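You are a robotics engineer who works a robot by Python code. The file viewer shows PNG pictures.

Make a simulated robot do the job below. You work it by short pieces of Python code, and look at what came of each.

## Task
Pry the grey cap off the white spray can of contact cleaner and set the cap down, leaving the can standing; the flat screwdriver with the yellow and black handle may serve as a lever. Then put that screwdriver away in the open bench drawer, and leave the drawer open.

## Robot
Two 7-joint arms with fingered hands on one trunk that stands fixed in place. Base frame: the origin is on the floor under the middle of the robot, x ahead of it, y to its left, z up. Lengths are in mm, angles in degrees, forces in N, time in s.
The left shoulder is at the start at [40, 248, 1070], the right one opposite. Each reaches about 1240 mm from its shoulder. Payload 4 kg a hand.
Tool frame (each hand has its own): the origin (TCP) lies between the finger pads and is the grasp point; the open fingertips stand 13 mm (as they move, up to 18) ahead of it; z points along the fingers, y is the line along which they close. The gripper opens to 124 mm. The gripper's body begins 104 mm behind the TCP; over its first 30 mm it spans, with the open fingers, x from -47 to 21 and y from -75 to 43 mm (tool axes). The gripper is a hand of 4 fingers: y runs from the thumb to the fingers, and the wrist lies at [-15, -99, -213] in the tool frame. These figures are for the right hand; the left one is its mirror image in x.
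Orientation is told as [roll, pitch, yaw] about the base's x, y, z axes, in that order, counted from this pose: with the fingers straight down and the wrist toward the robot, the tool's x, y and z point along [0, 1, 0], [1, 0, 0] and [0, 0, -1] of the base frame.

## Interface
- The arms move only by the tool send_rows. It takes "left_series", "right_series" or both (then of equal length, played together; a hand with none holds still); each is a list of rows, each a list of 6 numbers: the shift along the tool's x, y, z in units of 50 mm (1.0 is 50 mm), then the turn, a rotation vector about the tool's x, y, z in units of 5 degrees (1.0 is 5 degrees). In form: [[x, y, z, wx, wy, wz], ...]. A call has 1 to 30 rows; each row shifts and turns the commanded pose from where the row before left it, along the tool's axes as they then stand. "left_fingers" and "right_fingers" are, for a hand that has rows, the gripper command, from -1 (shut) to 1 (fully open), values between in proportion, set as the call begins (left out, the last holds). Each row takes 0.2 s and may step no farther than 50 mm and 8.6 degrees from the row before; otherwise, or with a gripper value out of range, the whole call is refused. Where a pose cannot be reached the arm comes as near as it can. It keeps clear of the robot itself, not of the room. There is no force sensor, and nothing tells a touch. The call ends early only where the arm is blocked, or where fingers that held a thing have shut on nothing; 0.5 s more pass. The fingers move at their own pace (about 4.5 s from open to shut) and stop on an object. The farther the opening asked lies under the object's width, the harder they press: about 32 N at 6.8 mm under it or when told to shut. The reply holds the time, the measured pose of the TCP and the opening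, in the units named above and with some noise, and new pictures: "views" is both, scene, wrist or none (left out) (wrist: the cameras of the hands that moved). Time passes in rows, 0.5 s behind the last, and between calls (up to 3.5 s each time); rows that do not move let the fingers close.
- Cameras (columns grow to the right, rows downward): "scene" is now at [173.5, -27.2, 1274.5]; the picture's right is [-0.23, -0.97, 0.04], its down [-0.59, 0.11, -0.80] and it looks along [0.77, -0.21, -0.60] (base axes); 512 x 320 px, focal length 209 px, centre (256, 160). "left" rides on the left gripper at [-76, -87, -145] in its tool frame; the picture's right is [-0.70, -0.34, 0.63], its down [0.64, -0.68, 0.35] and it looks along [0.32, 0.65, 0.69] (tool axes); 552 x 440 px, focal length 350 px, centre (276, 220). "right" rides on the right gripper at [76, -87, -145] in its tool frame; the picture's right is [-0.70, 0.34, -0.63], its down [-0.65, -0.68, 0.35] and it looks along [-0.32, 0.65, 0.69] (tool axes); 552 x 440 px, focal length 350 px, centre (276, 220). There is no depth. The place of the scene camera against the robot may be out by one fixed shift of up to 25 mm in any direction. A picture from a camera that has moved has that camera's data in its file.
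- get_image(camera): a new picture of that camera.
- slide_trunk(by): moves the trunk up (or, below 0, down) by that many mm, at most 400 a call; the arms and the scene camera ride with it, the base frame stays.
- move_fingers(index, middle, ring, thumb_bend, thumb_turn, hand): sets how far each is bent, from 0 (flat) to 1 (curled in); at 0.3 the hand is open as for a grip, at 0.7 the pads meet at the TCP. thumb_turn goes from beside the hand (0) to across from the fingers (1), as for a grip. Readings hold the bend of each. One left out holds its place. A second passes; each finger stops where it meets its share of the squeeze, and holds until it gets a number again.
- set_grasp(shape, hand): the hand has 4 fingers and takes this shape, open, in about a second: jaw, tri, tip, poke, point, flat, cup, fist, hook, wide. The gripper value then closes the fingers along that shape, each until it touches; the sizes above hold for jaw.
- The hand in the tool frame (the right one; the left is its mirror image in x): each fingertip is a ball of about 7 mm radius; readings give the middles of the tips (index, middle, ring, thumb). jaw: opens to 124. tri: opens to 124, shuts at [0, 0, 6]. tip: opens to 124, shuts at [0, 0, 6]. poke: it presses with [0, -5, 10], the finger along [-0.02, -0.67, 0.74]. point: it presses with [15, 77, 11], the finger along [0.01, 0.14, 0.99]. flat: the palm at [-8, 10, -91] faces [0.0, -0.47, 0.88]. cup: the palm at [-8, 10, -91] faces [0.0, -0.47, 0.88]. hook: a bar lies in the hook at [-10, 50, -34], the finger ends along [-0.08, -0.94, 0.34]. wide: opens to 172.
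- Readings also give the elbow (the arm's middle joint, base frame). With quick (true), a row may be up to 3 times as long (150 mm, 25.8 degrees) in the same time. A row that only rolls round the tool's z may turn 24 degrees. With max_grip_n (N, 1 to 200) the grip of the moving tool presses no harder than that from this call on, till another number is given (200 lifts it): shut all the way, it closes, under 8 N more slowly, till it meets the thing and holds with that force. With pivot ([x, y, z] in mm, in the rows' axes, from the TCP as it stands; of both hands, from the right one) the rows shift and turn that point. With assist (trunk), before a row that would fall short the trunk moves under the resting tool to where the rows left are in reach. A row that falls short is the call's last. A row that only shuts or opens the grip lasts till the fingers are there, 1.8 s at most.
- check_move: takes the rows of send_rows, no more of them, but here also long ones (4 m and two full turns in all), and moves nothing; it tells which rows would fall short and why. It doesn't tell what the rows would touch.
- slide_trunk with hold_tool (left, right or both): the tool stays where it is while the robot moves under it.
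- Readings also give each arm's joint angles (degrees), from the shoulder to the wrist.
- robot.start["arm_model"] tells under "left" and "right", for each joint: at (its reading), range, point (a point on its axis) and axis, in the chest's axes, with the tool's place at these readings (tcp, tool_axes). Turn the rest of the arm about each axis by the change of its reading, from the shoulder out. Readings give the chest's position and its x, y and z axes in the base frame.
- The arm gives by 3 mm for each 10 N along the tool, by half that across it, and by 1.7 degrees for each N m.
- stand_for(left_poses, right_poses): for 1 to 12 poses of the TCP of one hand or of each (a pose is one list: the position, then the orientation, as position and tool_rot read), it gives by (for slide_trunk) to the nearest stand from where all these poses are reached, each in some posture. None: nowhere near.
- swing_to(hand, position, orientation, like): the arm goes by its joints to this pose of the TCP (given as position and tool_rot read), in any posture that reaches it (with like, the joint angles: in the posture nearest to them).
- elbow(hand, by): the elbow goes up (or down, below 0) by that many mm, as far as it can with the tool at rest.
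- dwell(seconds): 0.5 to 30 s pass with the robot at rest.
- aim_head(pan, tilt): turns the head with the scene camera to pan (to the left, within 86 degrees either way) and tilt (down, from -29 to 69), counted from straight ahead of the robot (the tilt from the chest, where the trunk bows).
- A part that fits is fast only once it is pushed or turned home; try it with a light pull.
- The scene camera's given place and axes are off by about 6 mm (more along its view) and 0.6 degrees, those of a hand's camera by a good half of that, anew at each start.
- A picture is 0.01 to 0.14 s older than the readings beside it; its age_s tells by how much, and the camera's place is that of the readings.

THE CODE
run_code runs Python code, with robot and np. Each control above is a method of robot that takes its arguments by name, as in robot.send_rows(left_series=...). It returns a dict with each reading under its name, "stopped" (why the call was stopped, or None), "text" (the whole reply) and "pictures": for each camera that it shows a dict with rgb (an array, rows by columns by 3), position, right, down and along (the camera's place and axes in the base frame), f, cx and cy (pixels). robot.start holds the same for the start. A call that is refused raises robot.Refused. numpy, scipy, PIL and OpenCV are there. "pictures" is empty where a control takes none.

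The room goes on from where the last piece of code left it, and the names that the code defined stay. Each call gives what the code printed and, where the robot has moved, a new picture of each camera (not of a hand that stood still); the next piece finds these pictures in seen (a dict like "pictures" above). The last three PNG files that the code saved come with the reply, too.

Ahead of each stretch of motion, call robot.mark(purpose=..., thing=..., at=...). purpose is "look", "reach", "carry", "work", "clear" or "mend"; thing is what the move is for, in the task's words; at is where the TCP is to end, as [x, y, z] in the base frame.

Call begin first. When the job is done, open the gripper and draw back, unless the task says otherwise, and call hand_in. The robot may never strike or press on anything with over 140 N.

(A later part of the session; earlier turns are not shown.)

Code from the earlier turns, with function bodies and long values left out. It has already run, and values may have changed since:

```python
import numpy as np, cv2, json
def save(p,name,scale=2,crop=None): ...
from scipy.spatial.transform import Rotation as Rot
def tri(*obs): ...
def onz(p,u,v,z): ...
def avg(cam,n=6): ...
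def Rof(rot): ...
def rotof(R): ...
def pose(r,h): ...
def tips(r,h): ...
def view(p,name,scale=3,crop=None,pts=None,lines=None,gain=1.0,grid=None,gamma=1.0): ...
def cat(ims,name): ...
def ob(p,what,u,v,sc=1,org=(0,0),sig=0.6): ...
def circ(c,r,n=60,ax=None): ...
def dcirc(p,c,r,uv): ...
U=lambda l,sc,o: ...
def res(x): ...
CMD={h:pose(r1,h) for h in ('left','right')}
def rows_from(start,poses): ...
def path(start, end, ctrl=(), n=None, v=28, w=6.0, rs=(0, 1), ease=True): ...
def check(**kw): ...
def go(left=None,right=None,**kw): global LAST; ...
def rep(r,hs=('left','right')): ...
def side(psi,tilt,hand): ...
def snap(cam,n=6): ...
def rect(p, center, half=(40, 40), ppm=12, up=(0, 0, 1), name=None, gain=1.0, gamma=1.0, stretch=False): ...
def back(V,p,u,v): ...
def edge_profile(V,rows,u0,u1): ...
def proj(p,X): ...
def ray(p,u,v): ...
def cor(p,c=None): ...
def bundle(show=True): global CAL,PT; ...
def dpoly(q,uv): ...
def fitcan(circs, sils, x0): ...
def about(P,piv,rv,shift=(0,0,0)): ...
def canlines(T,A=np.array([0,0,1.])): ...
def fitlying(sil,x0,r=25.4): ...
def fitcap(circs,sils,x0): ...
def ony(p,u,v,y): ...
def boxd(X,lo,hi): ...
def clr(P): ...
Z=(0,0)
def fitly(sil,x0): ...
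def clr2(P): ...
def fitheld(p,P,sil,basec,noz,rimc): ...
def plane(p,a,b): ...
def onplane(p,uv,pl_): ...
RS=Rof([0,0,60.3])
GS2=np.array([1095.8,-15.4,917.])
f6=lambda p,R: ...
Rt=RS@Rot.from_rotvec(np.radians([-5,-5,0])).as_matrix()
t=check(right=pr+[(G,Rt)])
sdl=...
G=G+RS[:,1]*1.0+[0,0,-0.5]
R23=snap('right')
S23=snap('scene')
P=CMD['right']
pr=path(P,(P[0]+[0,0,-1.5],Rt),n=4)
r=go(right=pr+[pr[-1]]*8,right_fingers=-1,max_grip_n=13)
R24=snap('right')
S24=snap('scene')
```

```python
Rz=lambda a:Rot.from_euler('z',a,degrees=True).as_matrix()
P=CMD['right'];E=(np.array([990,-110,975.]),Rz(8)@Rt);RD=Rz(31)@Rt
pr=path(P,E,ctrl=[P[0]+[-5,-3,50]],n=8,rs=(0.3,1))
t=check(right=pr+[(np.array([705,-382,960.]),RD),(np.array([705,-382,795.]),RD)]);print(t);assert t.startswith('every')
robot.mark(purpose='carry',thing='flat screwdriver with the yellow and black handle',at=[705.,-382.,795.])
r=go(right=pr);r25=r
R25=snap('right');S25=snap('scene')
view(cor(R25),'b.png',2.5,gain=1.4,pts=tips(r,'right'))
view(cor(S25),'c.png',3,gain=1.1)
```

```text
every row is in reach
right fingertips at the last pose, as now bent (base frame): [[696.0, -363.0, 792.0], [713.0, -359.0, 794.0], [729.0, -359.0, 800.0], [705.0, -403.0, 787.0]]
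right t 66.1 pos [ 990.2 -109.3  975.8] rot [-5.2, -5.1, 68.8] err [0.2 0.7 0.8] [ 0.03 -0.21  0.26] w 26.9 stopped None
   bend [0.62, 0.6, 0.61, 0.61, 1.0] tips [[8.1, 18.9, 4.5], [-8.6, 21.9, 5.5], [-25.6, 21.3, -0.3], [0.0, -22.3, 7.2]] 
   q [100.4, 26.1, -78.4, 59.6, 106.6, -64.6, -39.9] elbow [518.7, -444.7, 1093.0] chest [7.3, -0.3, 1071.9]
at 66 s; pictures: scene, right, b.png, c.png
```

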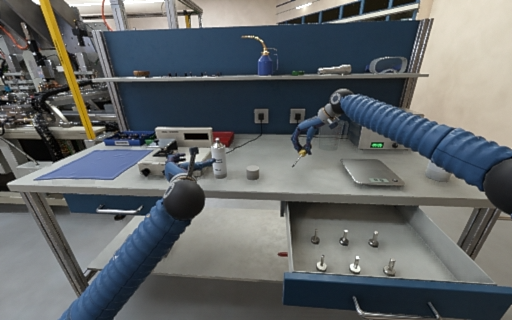

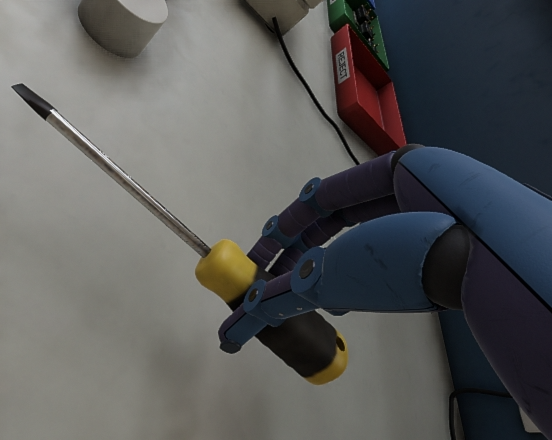

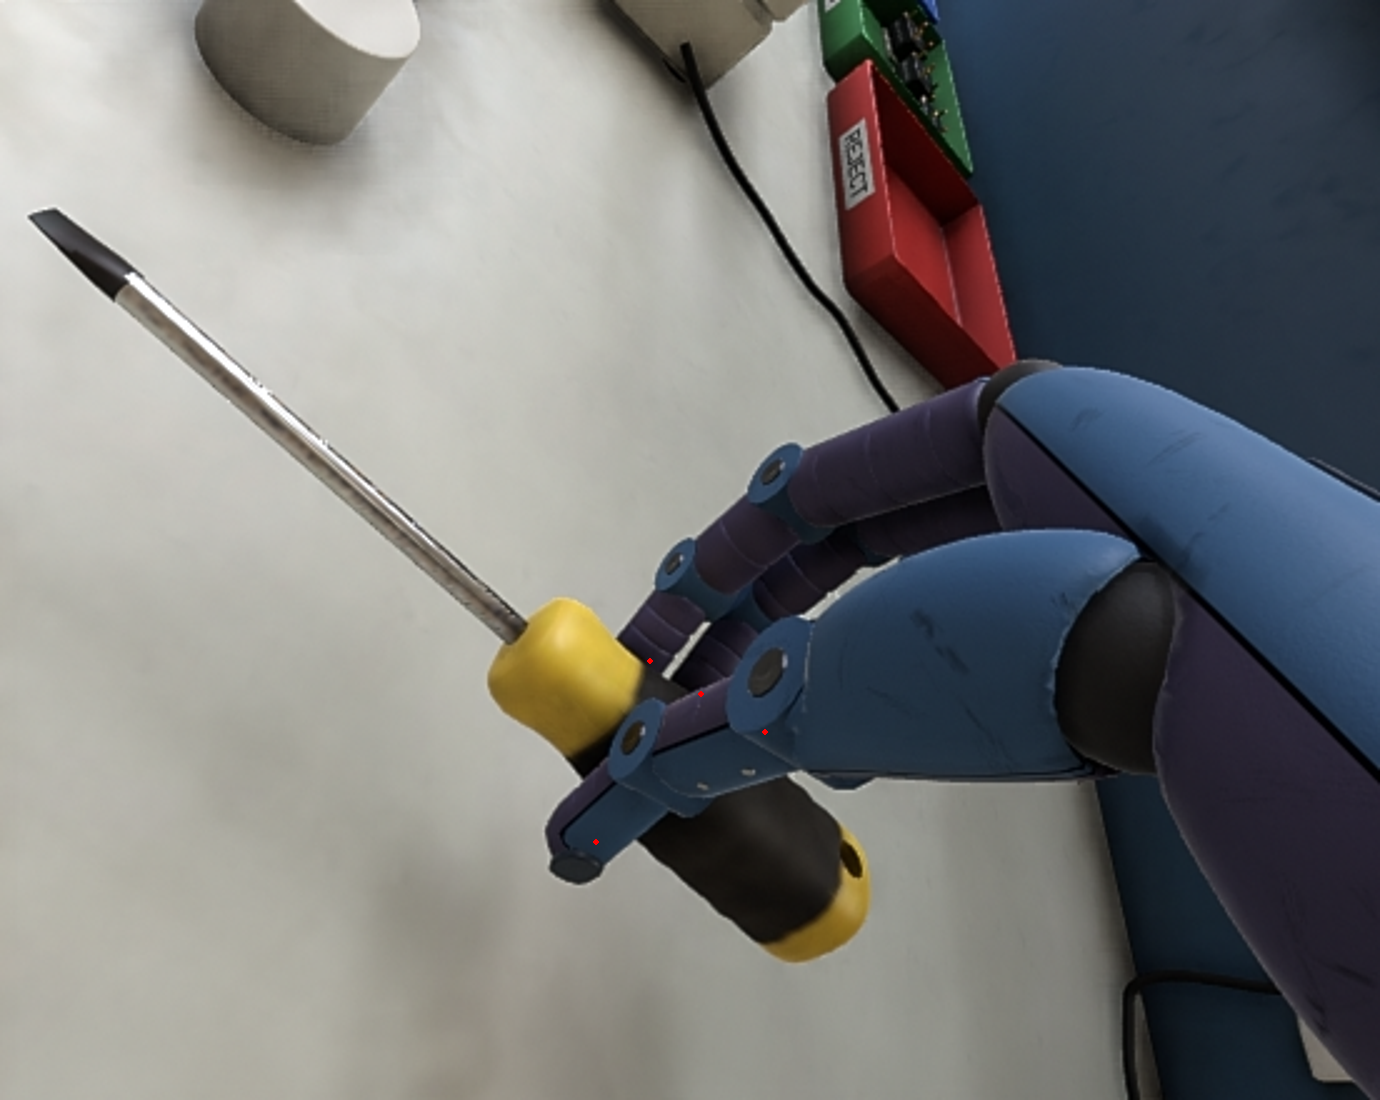

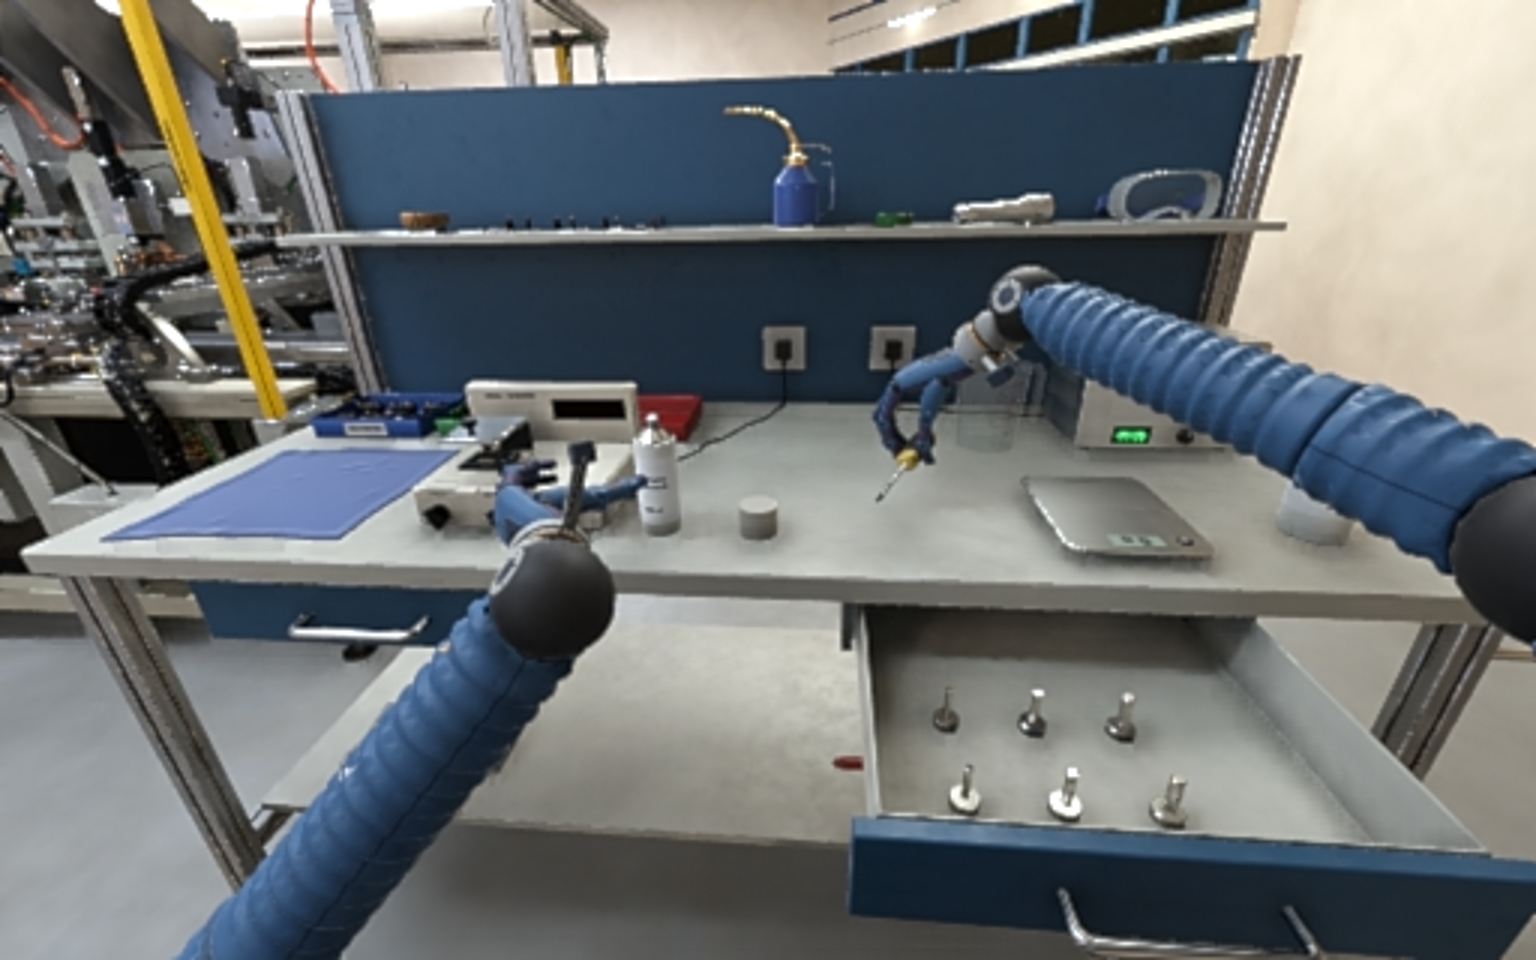

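```python
P=CMD['right'];E=(np.array([685,-378,905.]),RD)
pr=path(P,E,ctrl=[(700,-330,1010),(680,-378,990)],n=16,rs=(0,0.8))
print([q.round(0) for q,_ in pr[-8:]])
t=check(right=pr);print(t);assert t.startswith('every')
robot.mark(purpose='carry',thing='flat screwdriver with the yellow and black handle',at=[685.,-380.,795.])
r=go(right=pr);r26=r
R26=snap('right');S26=snap('scene')
view(cor(R26),'b.png',2.5,gain=1.4,pts=np.r_[tips(r,'right'),[PT['p1'],PT['p2'],PT['p3']]])
view(cor(S26),'c.png',5,(260,130,512,320),gain=1.1,pts=np.r_[tips(r,'right'),[PT['p1'],PT['p2'],PT['p3']]])
```

```text
[array([ 783., -276.,  991.]), array([ 756., -299.,  990.]), array([ 731., -323.,  986.]), array([ 709., -344.,  978.]), array([ 693., -363.,  963.]), array([ 686., -374.,  941.]), array([ 684., -377.,  921.]), array([ 685., -378.,  905.])]
every row is in reach
right fingertips at the last pose, as now bent (base frame): [[676.0, -359.0, 902.0], [693.0, -355.0, 904.0], [709.0, -355.0, 910.0], [685.0, -399.0, 897.0]]
right t 70.2 pos [ 684.9 -378.6  905.8] rot [-4.8, -5.0, 91.5] err [-0.1 -0.6  0.8] [ 0.    0.21 -0.  ] w 26.9 stopped None
   bend [0.62, 0.6, 0.61, 0.61, 1.0] tips [[8.1, 18.9, 4.5], [-8.6, 21.9, 5.5], [-25.6, 21.3, -0.3], [0.0, -22.3, 7.2]] 
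   q [87.6, 68.5, -71.3, 102.0, 121.8, -73.6, -62.5] elbow [260.2, -718.7, 1040.2] chest [6.1, -2.1, 1073.5]
at 70 s; pictures: scene, right, b.png, c.png
```

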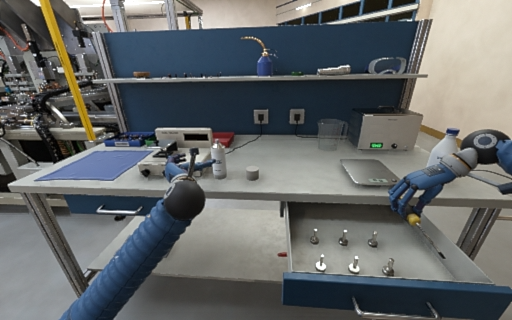

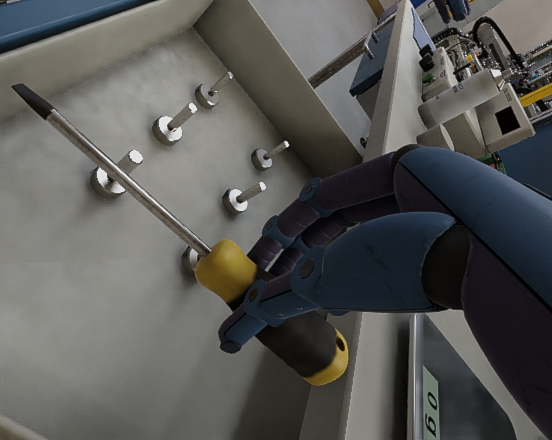

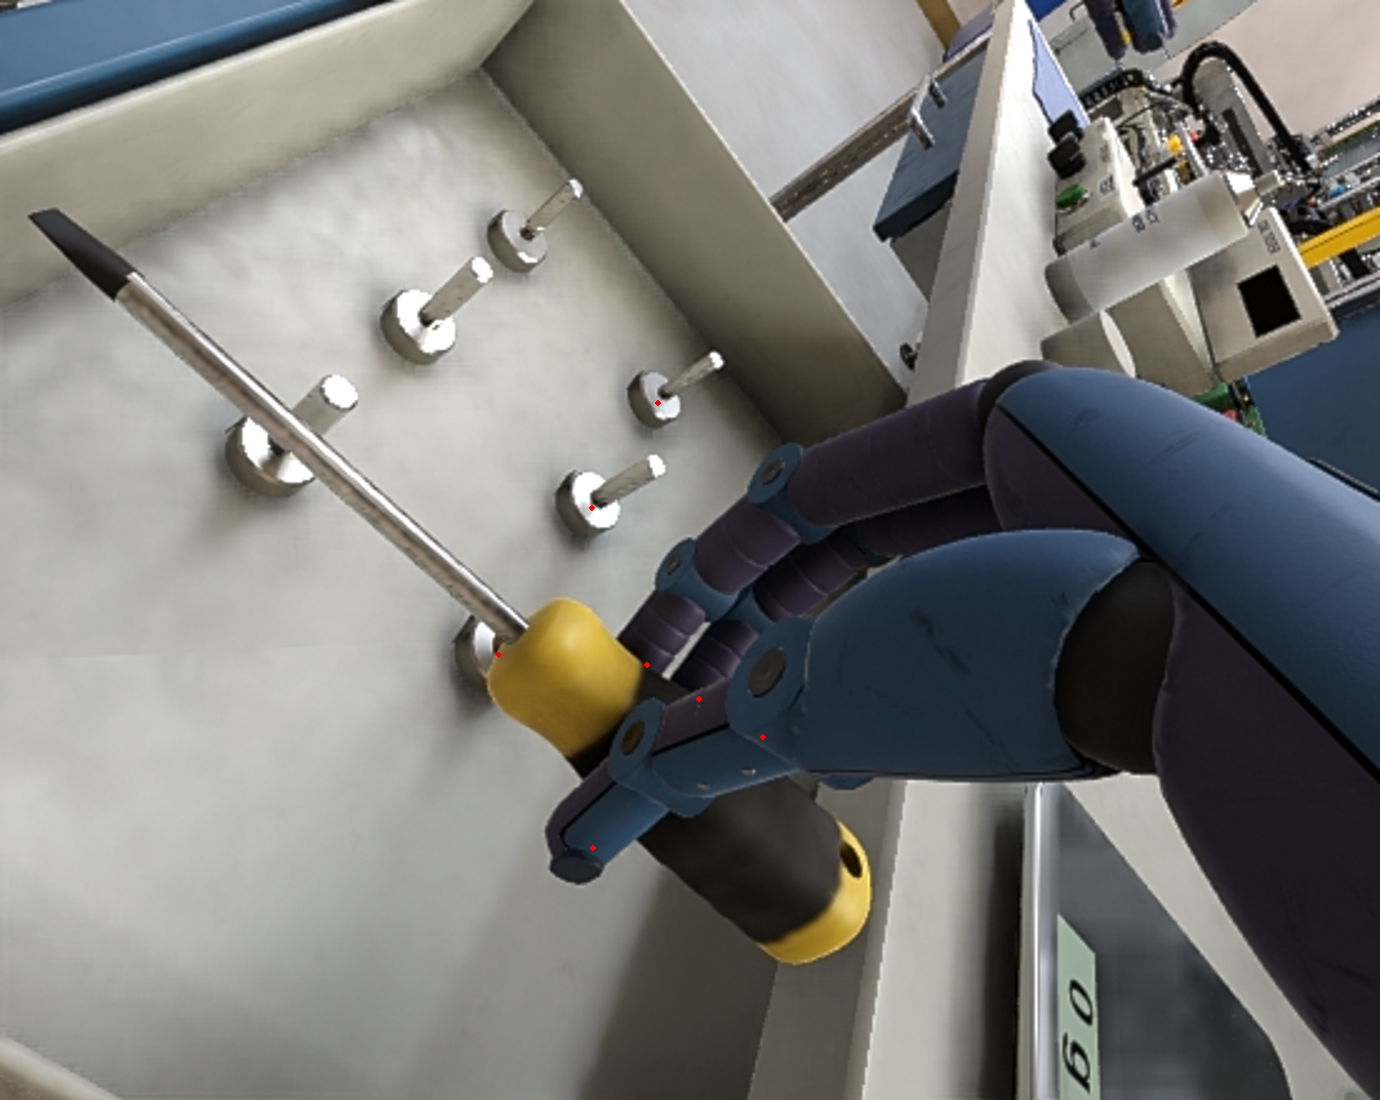

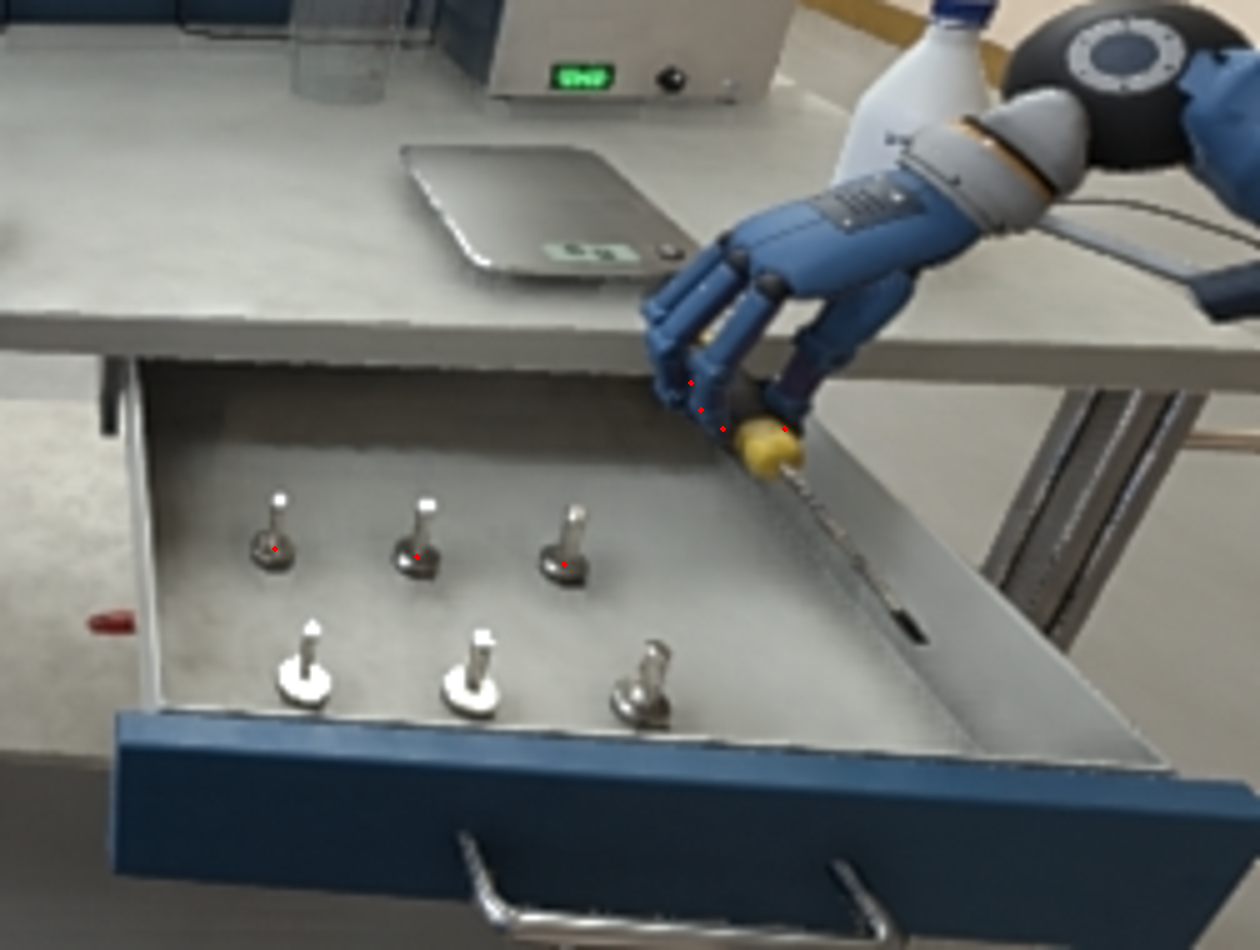

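```python
rr,sc=cor(R26),cor(S26);o=(260,130)
for n,a,b in [('top1',(716,361),(279,498)),('top2',(656,465),(427,505)),('top4',(574,189),(312,627)),('top5',(480,269),(483,637)),('top6',(339,392),(657,650)),('disc1',(663,394),(273,548)),('disc2',(597,498),(416,555)),('disc4',(526,234),(304,678)),('disc5',(426,317),(471,688))]:
    print(n,tri((rr,*U(a,2.5,Z)),(sc,*U(b,5,o))))
print('tip',tri((rr,42/2.5,213/2.5),(sc,*U((920,643),5,o))))
def onx(p,u,v,x):
    o,d=ray(p,u,v);return o+d*(x-o[0])/d[0]
# left wall's top edge: scene plane x hand rays
plw=plane(sc,U((138,362),5,o),U((163,708),5,o))
print('left wall top',[onplane(rr,U(w,2.5,Z),plw) for w in [(620,2),(900,388)]])
plf=plane(sc,U((163,708),5,o),U((1165,768),5,o))
print('front wall top',[onplane(rr,U(w,2.5,Z),plf) for w in [(2,140),(400,3)]])
for z in (772,776,780):print(z,'corner',onz(rr,482/2.5,68/2.5,z),onz(rr,780/2.5,440/2.5,z),onz(rr,2/2.5,310/2.5,z),'right floor edge',onz(sc,*U((975,745),5,o),z))
print('right top',onz(sc,*U((1165,768),5,o),862),onz(rr,2/2.5,1038/2.5,862),onz(rr,118/2.5,1098/2.5,862))
# disc bottoms
for c,uv in [((598,-211),[(381,325),(392,350),(415,364)]),((689,-211),[(556,500),(566,524),(585,535)])]:
    pass
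```

```text
top1 (array([ 688.34, -120.25,  826.46]), [1.0, 1.0])
top2 (array([ 687.58, -210.39,  826.89]), [0.8, 0.8])
top4 (array([ 588.76, -121.02,  826.39]), [1.5, 1.5])
top5 (array([ 588.  , -210.34,  826.99]), [1.3, 1.3])
top6 (array([ 587.58, -298.94,  825.61]), [0.6, 0.6])
disc1 (array([ 686.87, -119.39,  788.42]), [0.5, 0.5])
disc2 (array([ 686.77, -208.79,  787.96]), [0.2, 0.2])
disc4 (array([ 587.86, -120.04,  789.75]), [0.5, 0.5])
disc5 (array([ 586.82, -209.76,  790.11]), [1.0, 1.0])
tip (array([ 538.86, -373.46,  892.99]), [0.4, 0.4])
left wall top [array([540.66, -33.43, 856.48]), array([781.28, -35.67, 857.71])]
front wall top [array([ 510.16, -341.05,  857.96]), array([ 510.46, -187.33,  857.73])]
772 corner [512.41 -26.35 772.  ] [776.4  -29.68 772.  ] [ 511.11 -318.32  772.  ] right floor edge [ 585.09 -471.91  772.  ]
776 corner [513.63 -33.17 776.  ] [773.67 -36.45 776.  ] [ 512.35 -320.77  776.  ] right floor edge [ 581.89 -468.18  776.  ]
780 corner [514.86 -39.99 780.  ] [770.94 -43.22 780.  ] [ 513.6  -323.22  780.  ] right floor edge [ 578.68 -464.46  780.  ]
right top [ 506.88 -460.38  862.  ] [ 625.43 -465.15  862.  ] [ 645.09 -465.02  862.  ]
at 70 s; pictures: none, as the robot has not moved
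```

```python
P=CMD['right'];E=(np.array([688,-385,793.]),RD)
pr=path(P,(E[0]+[0,0,6],RD),n=8)+path((E[0]+[0,0,6],RD),E,n=2)
t=check(right=pr);assert t.startswith('every')
robot.mark(purpose='carry',thing='flat screwdriver with the yellow and black handle',at=[float(x) for x in E[0]])
r=go(right=pr);r27=r
R27=snap('right');S27=snap('scene')
view(cor(R27),'b.png',2.5,gain=1.4)
view(cor(S27),'c.png',5,(260,130,512,320),gain=1.1)
```

```text
right t 72.6 pos [ 687.7 -385.   794.2] rot [-4.8, -5.0, 91.5] err [-0.3  0.   1.2] [ 0.    0.21 -0.  ] w 27.0 stopped None
   bend [0.62, 0.6, 0.61, 0.61, 1.0] tips [[7.2, 19.0, 4.9], [-8.6, 21.9, 5.5], [-25.1, 22.2, -0.1], [0.7, -22.1, 7.0]] 
   q [81.4, 68.8, -75.9, 101.0, 120.1, -66.2, -69.6] elbow [256.1, -719.0, 1012.8] chest [6.1, -2.1, 1073.4]
at 73 s; pictures: scene, right, b.png, c.png
```

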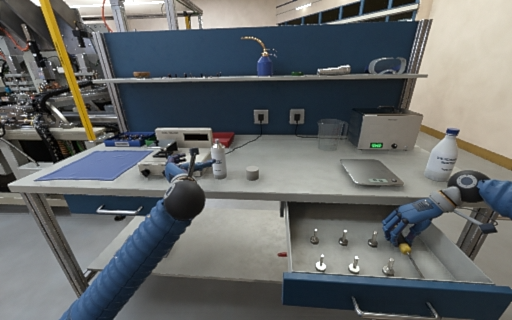

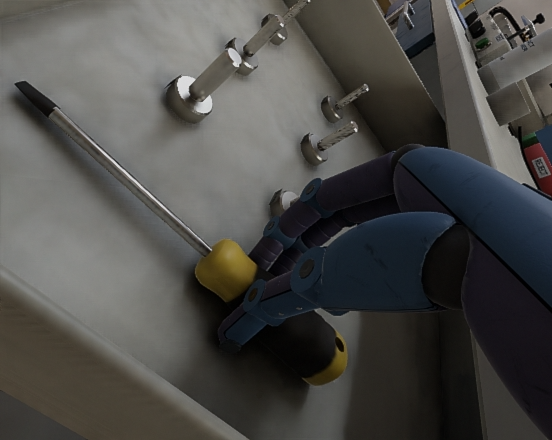

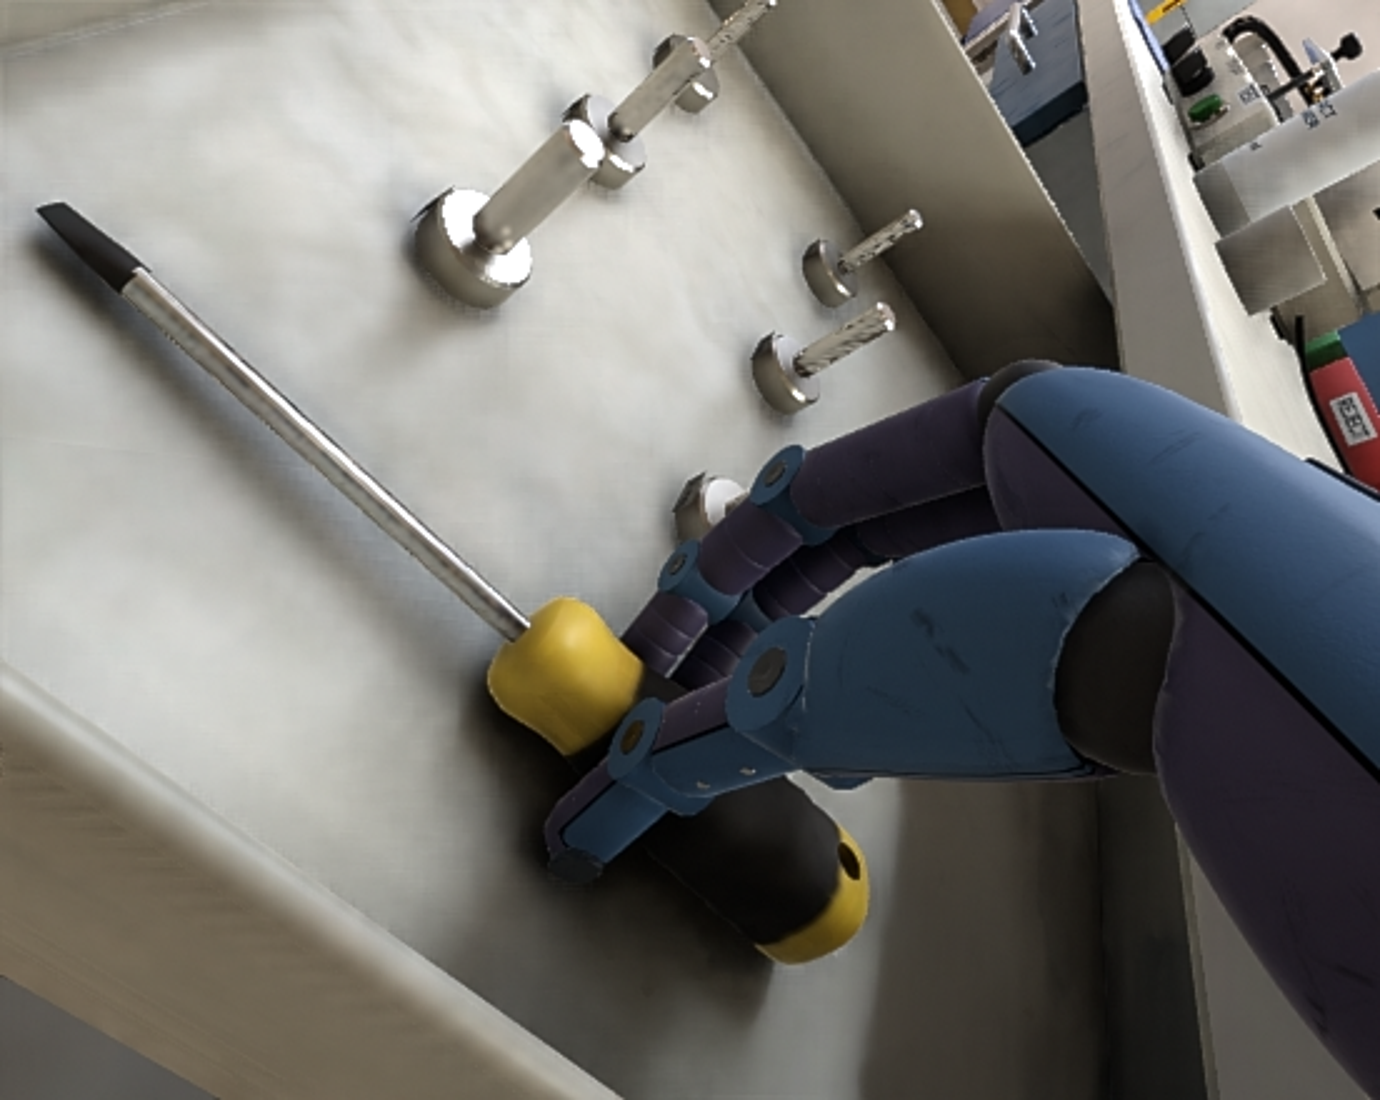

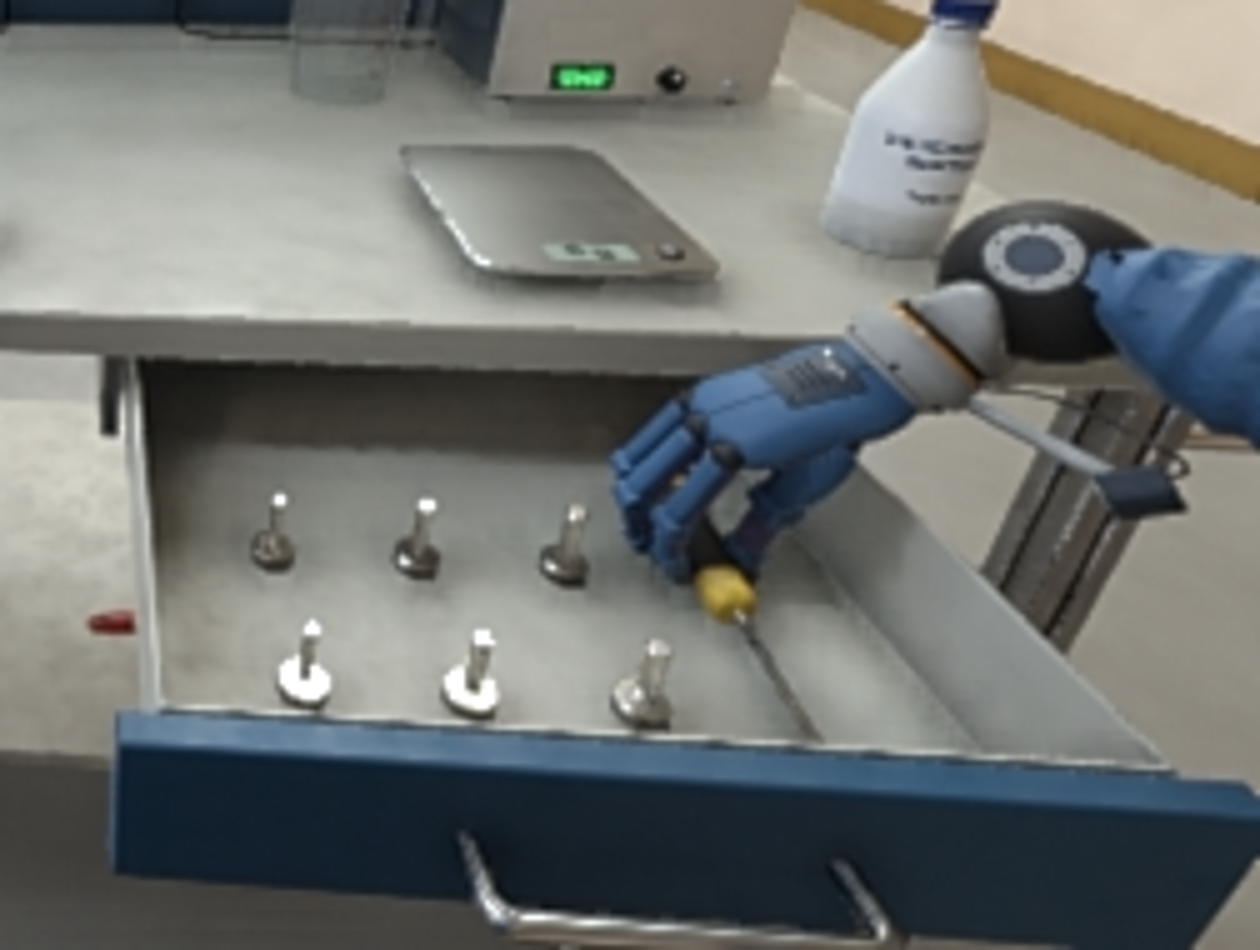

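```python
robot.mark(purpose='clear',thing='flat screwdriver with the yellow and black handle',at=[670.,-375.,1000.])
P=CMD['right']
r=go(right=[P]*3+path(P,(P[0]+[0,0,2],RD),n=2),right_fingers=0.0);r28=r
R28=snap('right')
view(cor(R28),'b.png',2,gain=1.4)
```

```text
right t 75.0 pos [ 686.9 -385.3  796.4] rot [-4.8, -4.9, 91.5] err [-1.1 -0.3  1.4] [-0.1   0.21 -0.  ] w 62.8 stopped None
   bend [0.5, 0.5, 0.5, 0.49, 1.0] tips [[7.6, 38.0, 4.5], [-8.1, 37.5, 4.8], [-25.2, 38.9, -0.1], [-0.3, -40.3, 5.7]] 
   q [81.4, 68.8, -75.9, 101.0, 120.1, -66.3, -69.5] elbow [256.1, -719.0, 1012.8] chest [6.0, -2.0, 1073.4]
at 75 s; pictures: scene, right, b.png
```

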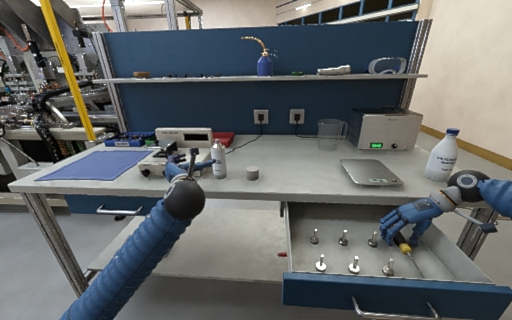

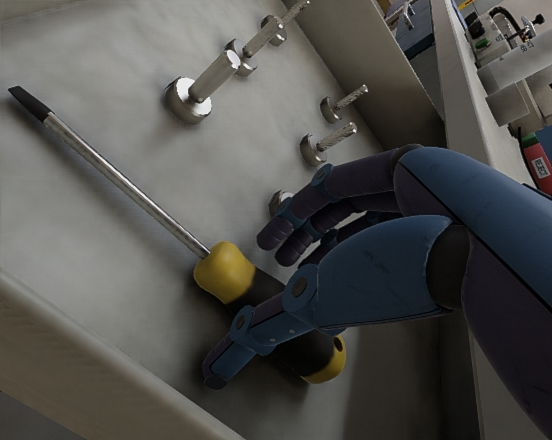

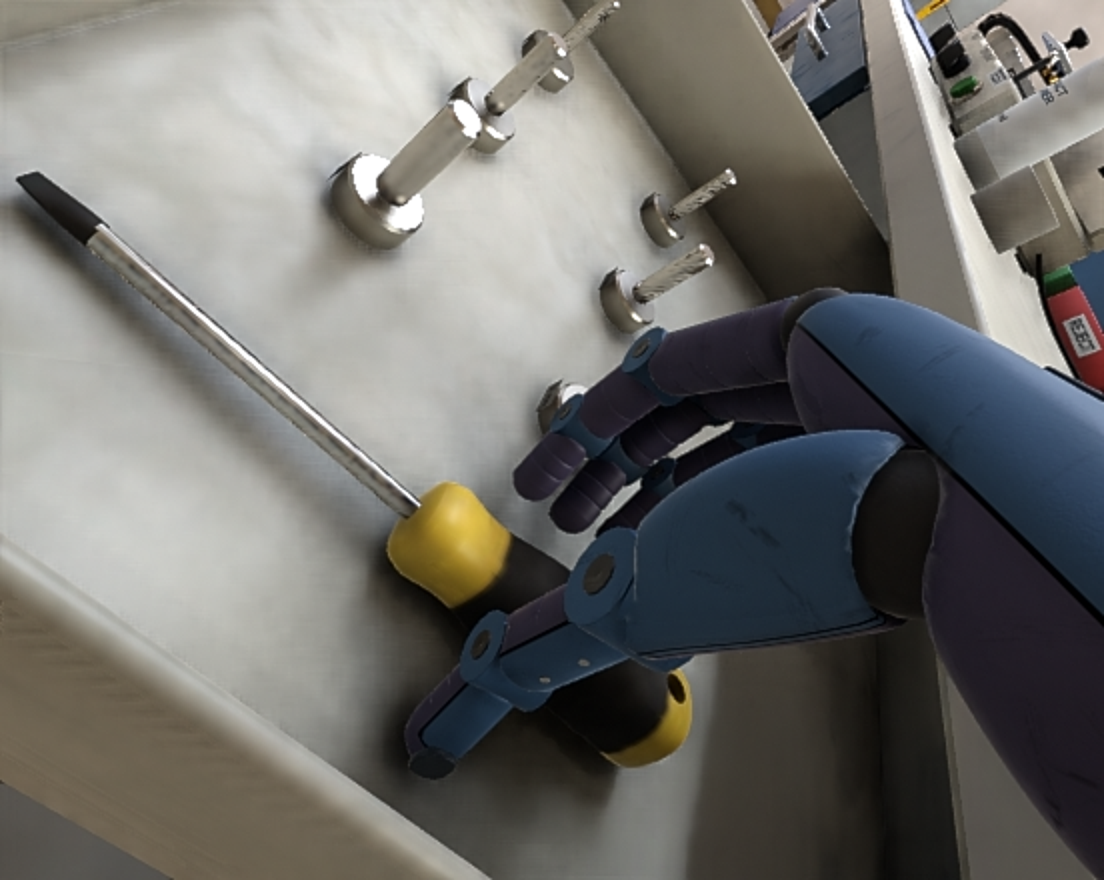

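```python
P=CMD['right'];E=(np.array([660,-385,1000.]),RD)
pr=path(P,E,ctrl=[P[0]+[0,0,130]],n=9)
t=check(right=pr);assert t.startswith('every')
robot.mark(purpose='clear',thing='flat screwdriver with the yellow and black handle',at=[float(x) for x in E[0]])
r=go(right=pr);r29=r
R29=snap('right');S29=snap('scene');L29=snap('left')
view(cor(R29),'b.png',2,gain=1.3)
view(cor(S29),'c.png',3,gain=1.1)
view(cor(L29),'a.png',2,gain=1.2)
print('nozzle',tri((cor(L29),437,313),(cor(S29),217.5,139.5)))
```

```text
right t 77.3 pos [ 658.7 -386.5 1001.7] rot [-4.8, -4.9, 91.5] err [-1.3 -1.5  1.7] [-0.1   0.21 -0.  ] w 63.0 stopped None
   bend [0.5, 0.5, 0.5, 0.49, 1.0] tips [[7.6, 38.0, 4.5], [-8.1, 37.5, 4.8], [-25.2, 38.9, -0.1], [-0.3, -40.3, 5.7]] 
   q [95.3, 70.0, -69.7, 103.2, 125.5, -79.7, -57.4] elbow [253.0, -725.5, 1066.2] chest [5.7, -2.0, 1071.4]
nozzle (array([ 872.52,  221.29, 1058.98]), [0.1, 0.1])
at 77 s; pictures: scene, right, b.png, c.png, a.png
```

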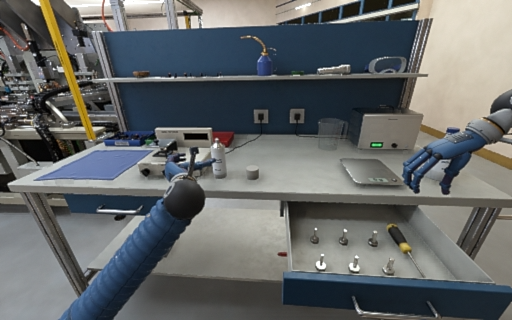

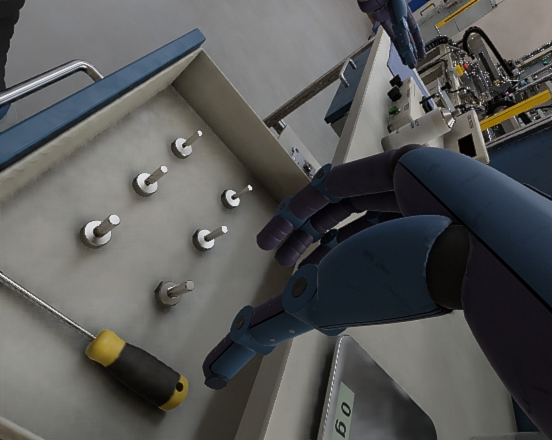

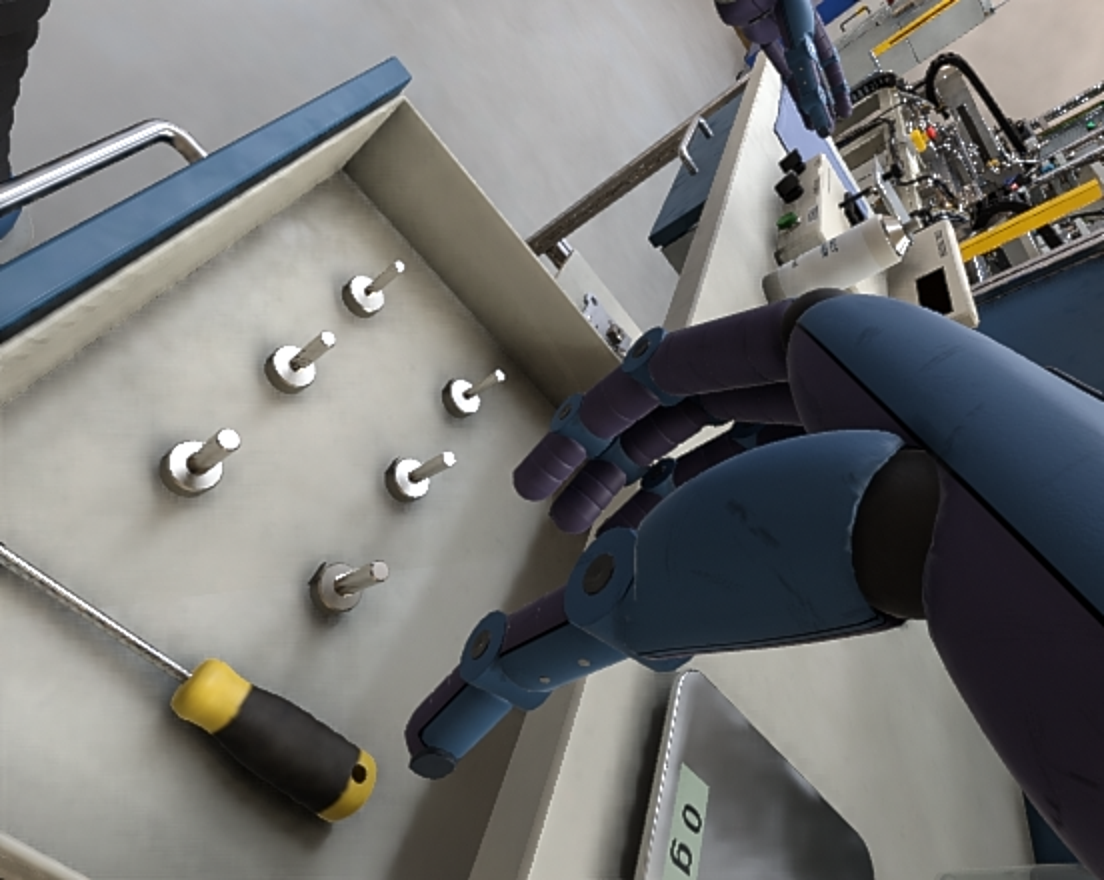

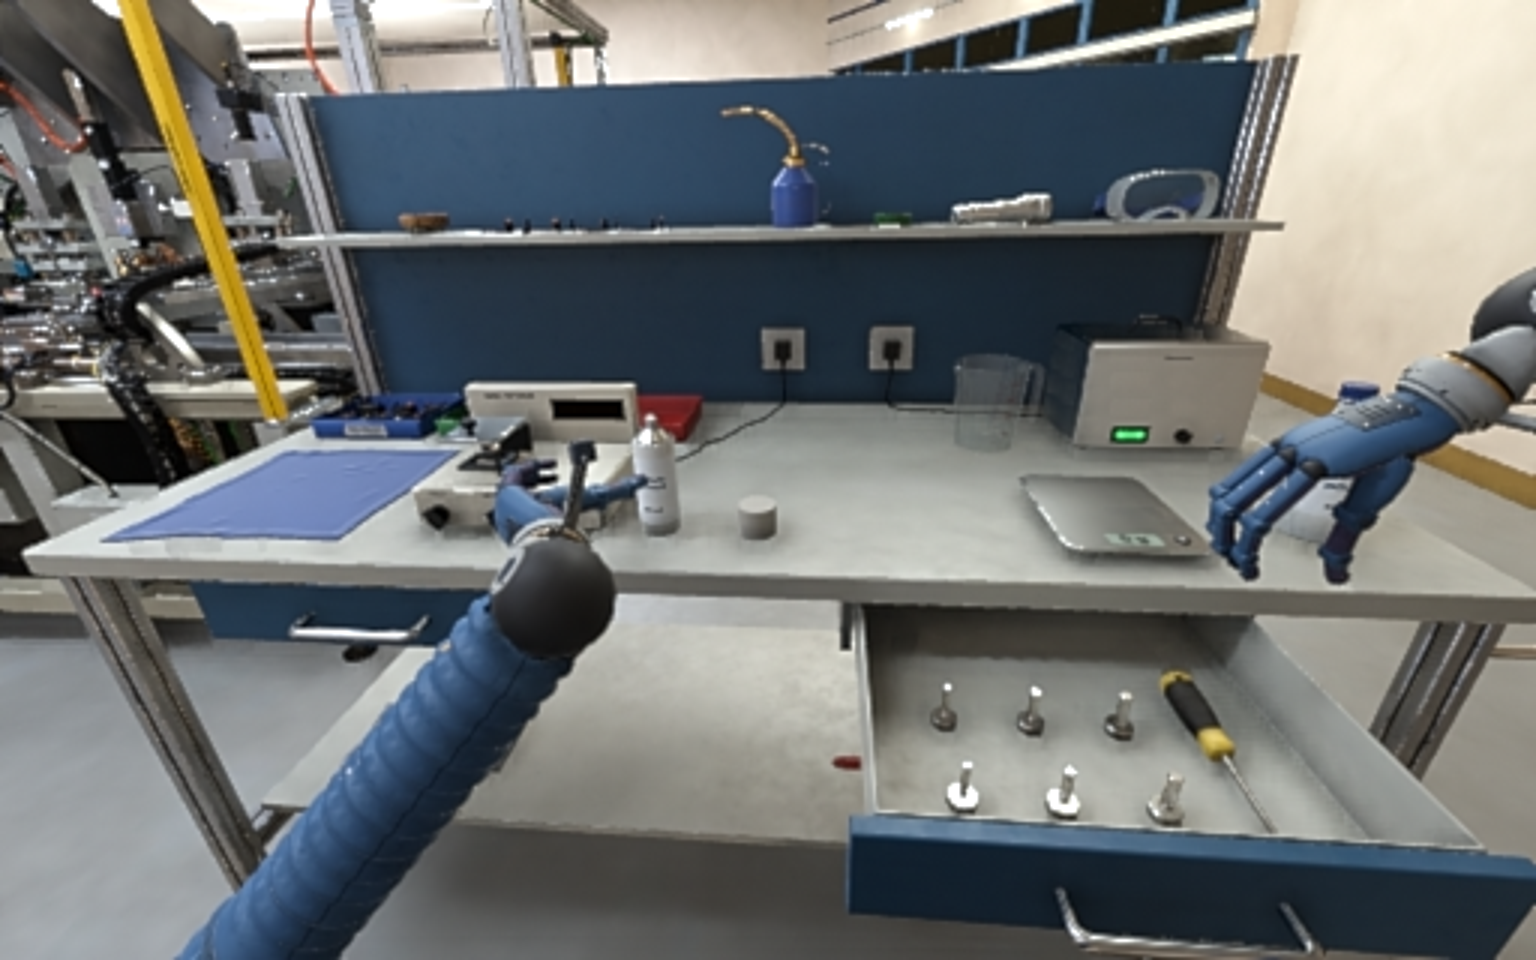

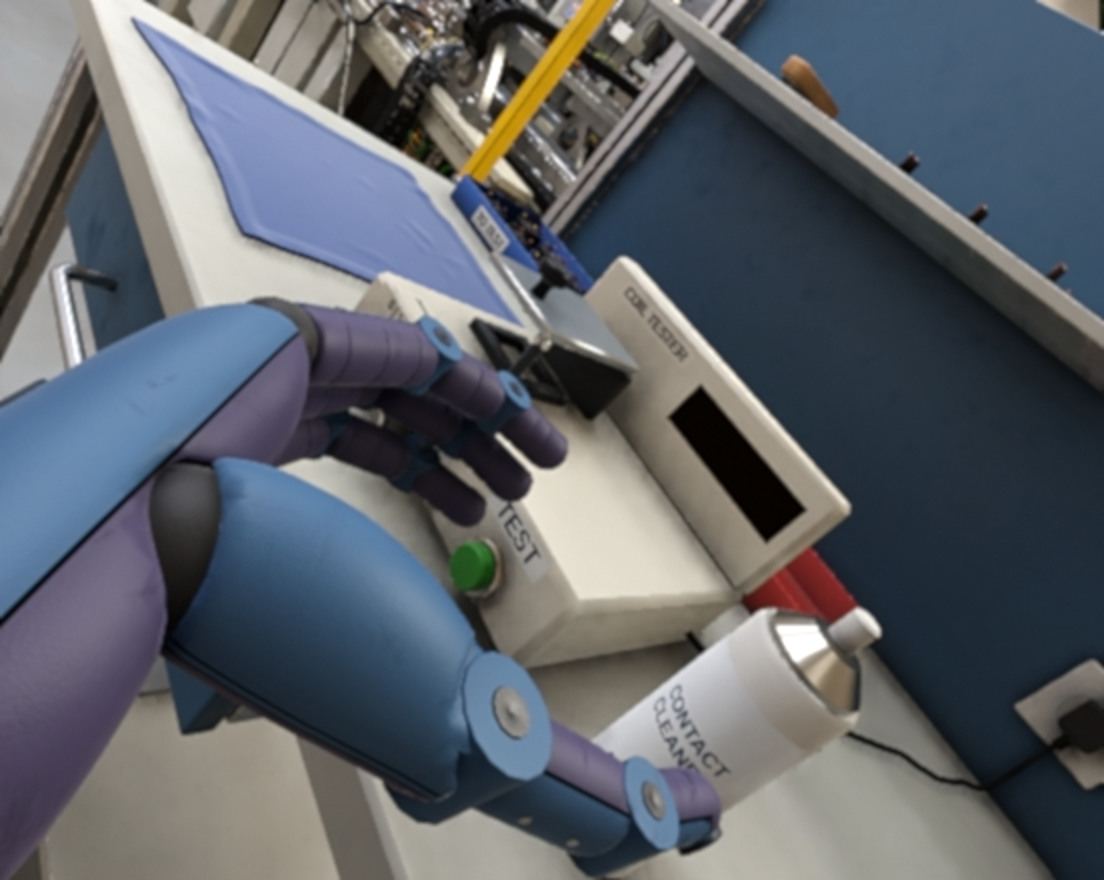

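```python
X,e=tri((cor(L29),436,311),(cor(S29),217.3,139),(cor(R26),1276/2.5,181/2.5));print(X,e,np.linalg.norm(X[:2]-[902,254]))
print(tri((cor(R29),378/2,571/2),(cor(S29),1125/3,697/3)))
```

```text
[ 887.68  225.29 1054.43] [1.8, 1.7, 2.6] 32.07908540391295
(array([ 688.11, -299.65,  823.39]), [1.3, 1.3])
at 77 s; pictures: none, as the robot has not moved
```

Request:
hand_in()

```text
Handed in.
```

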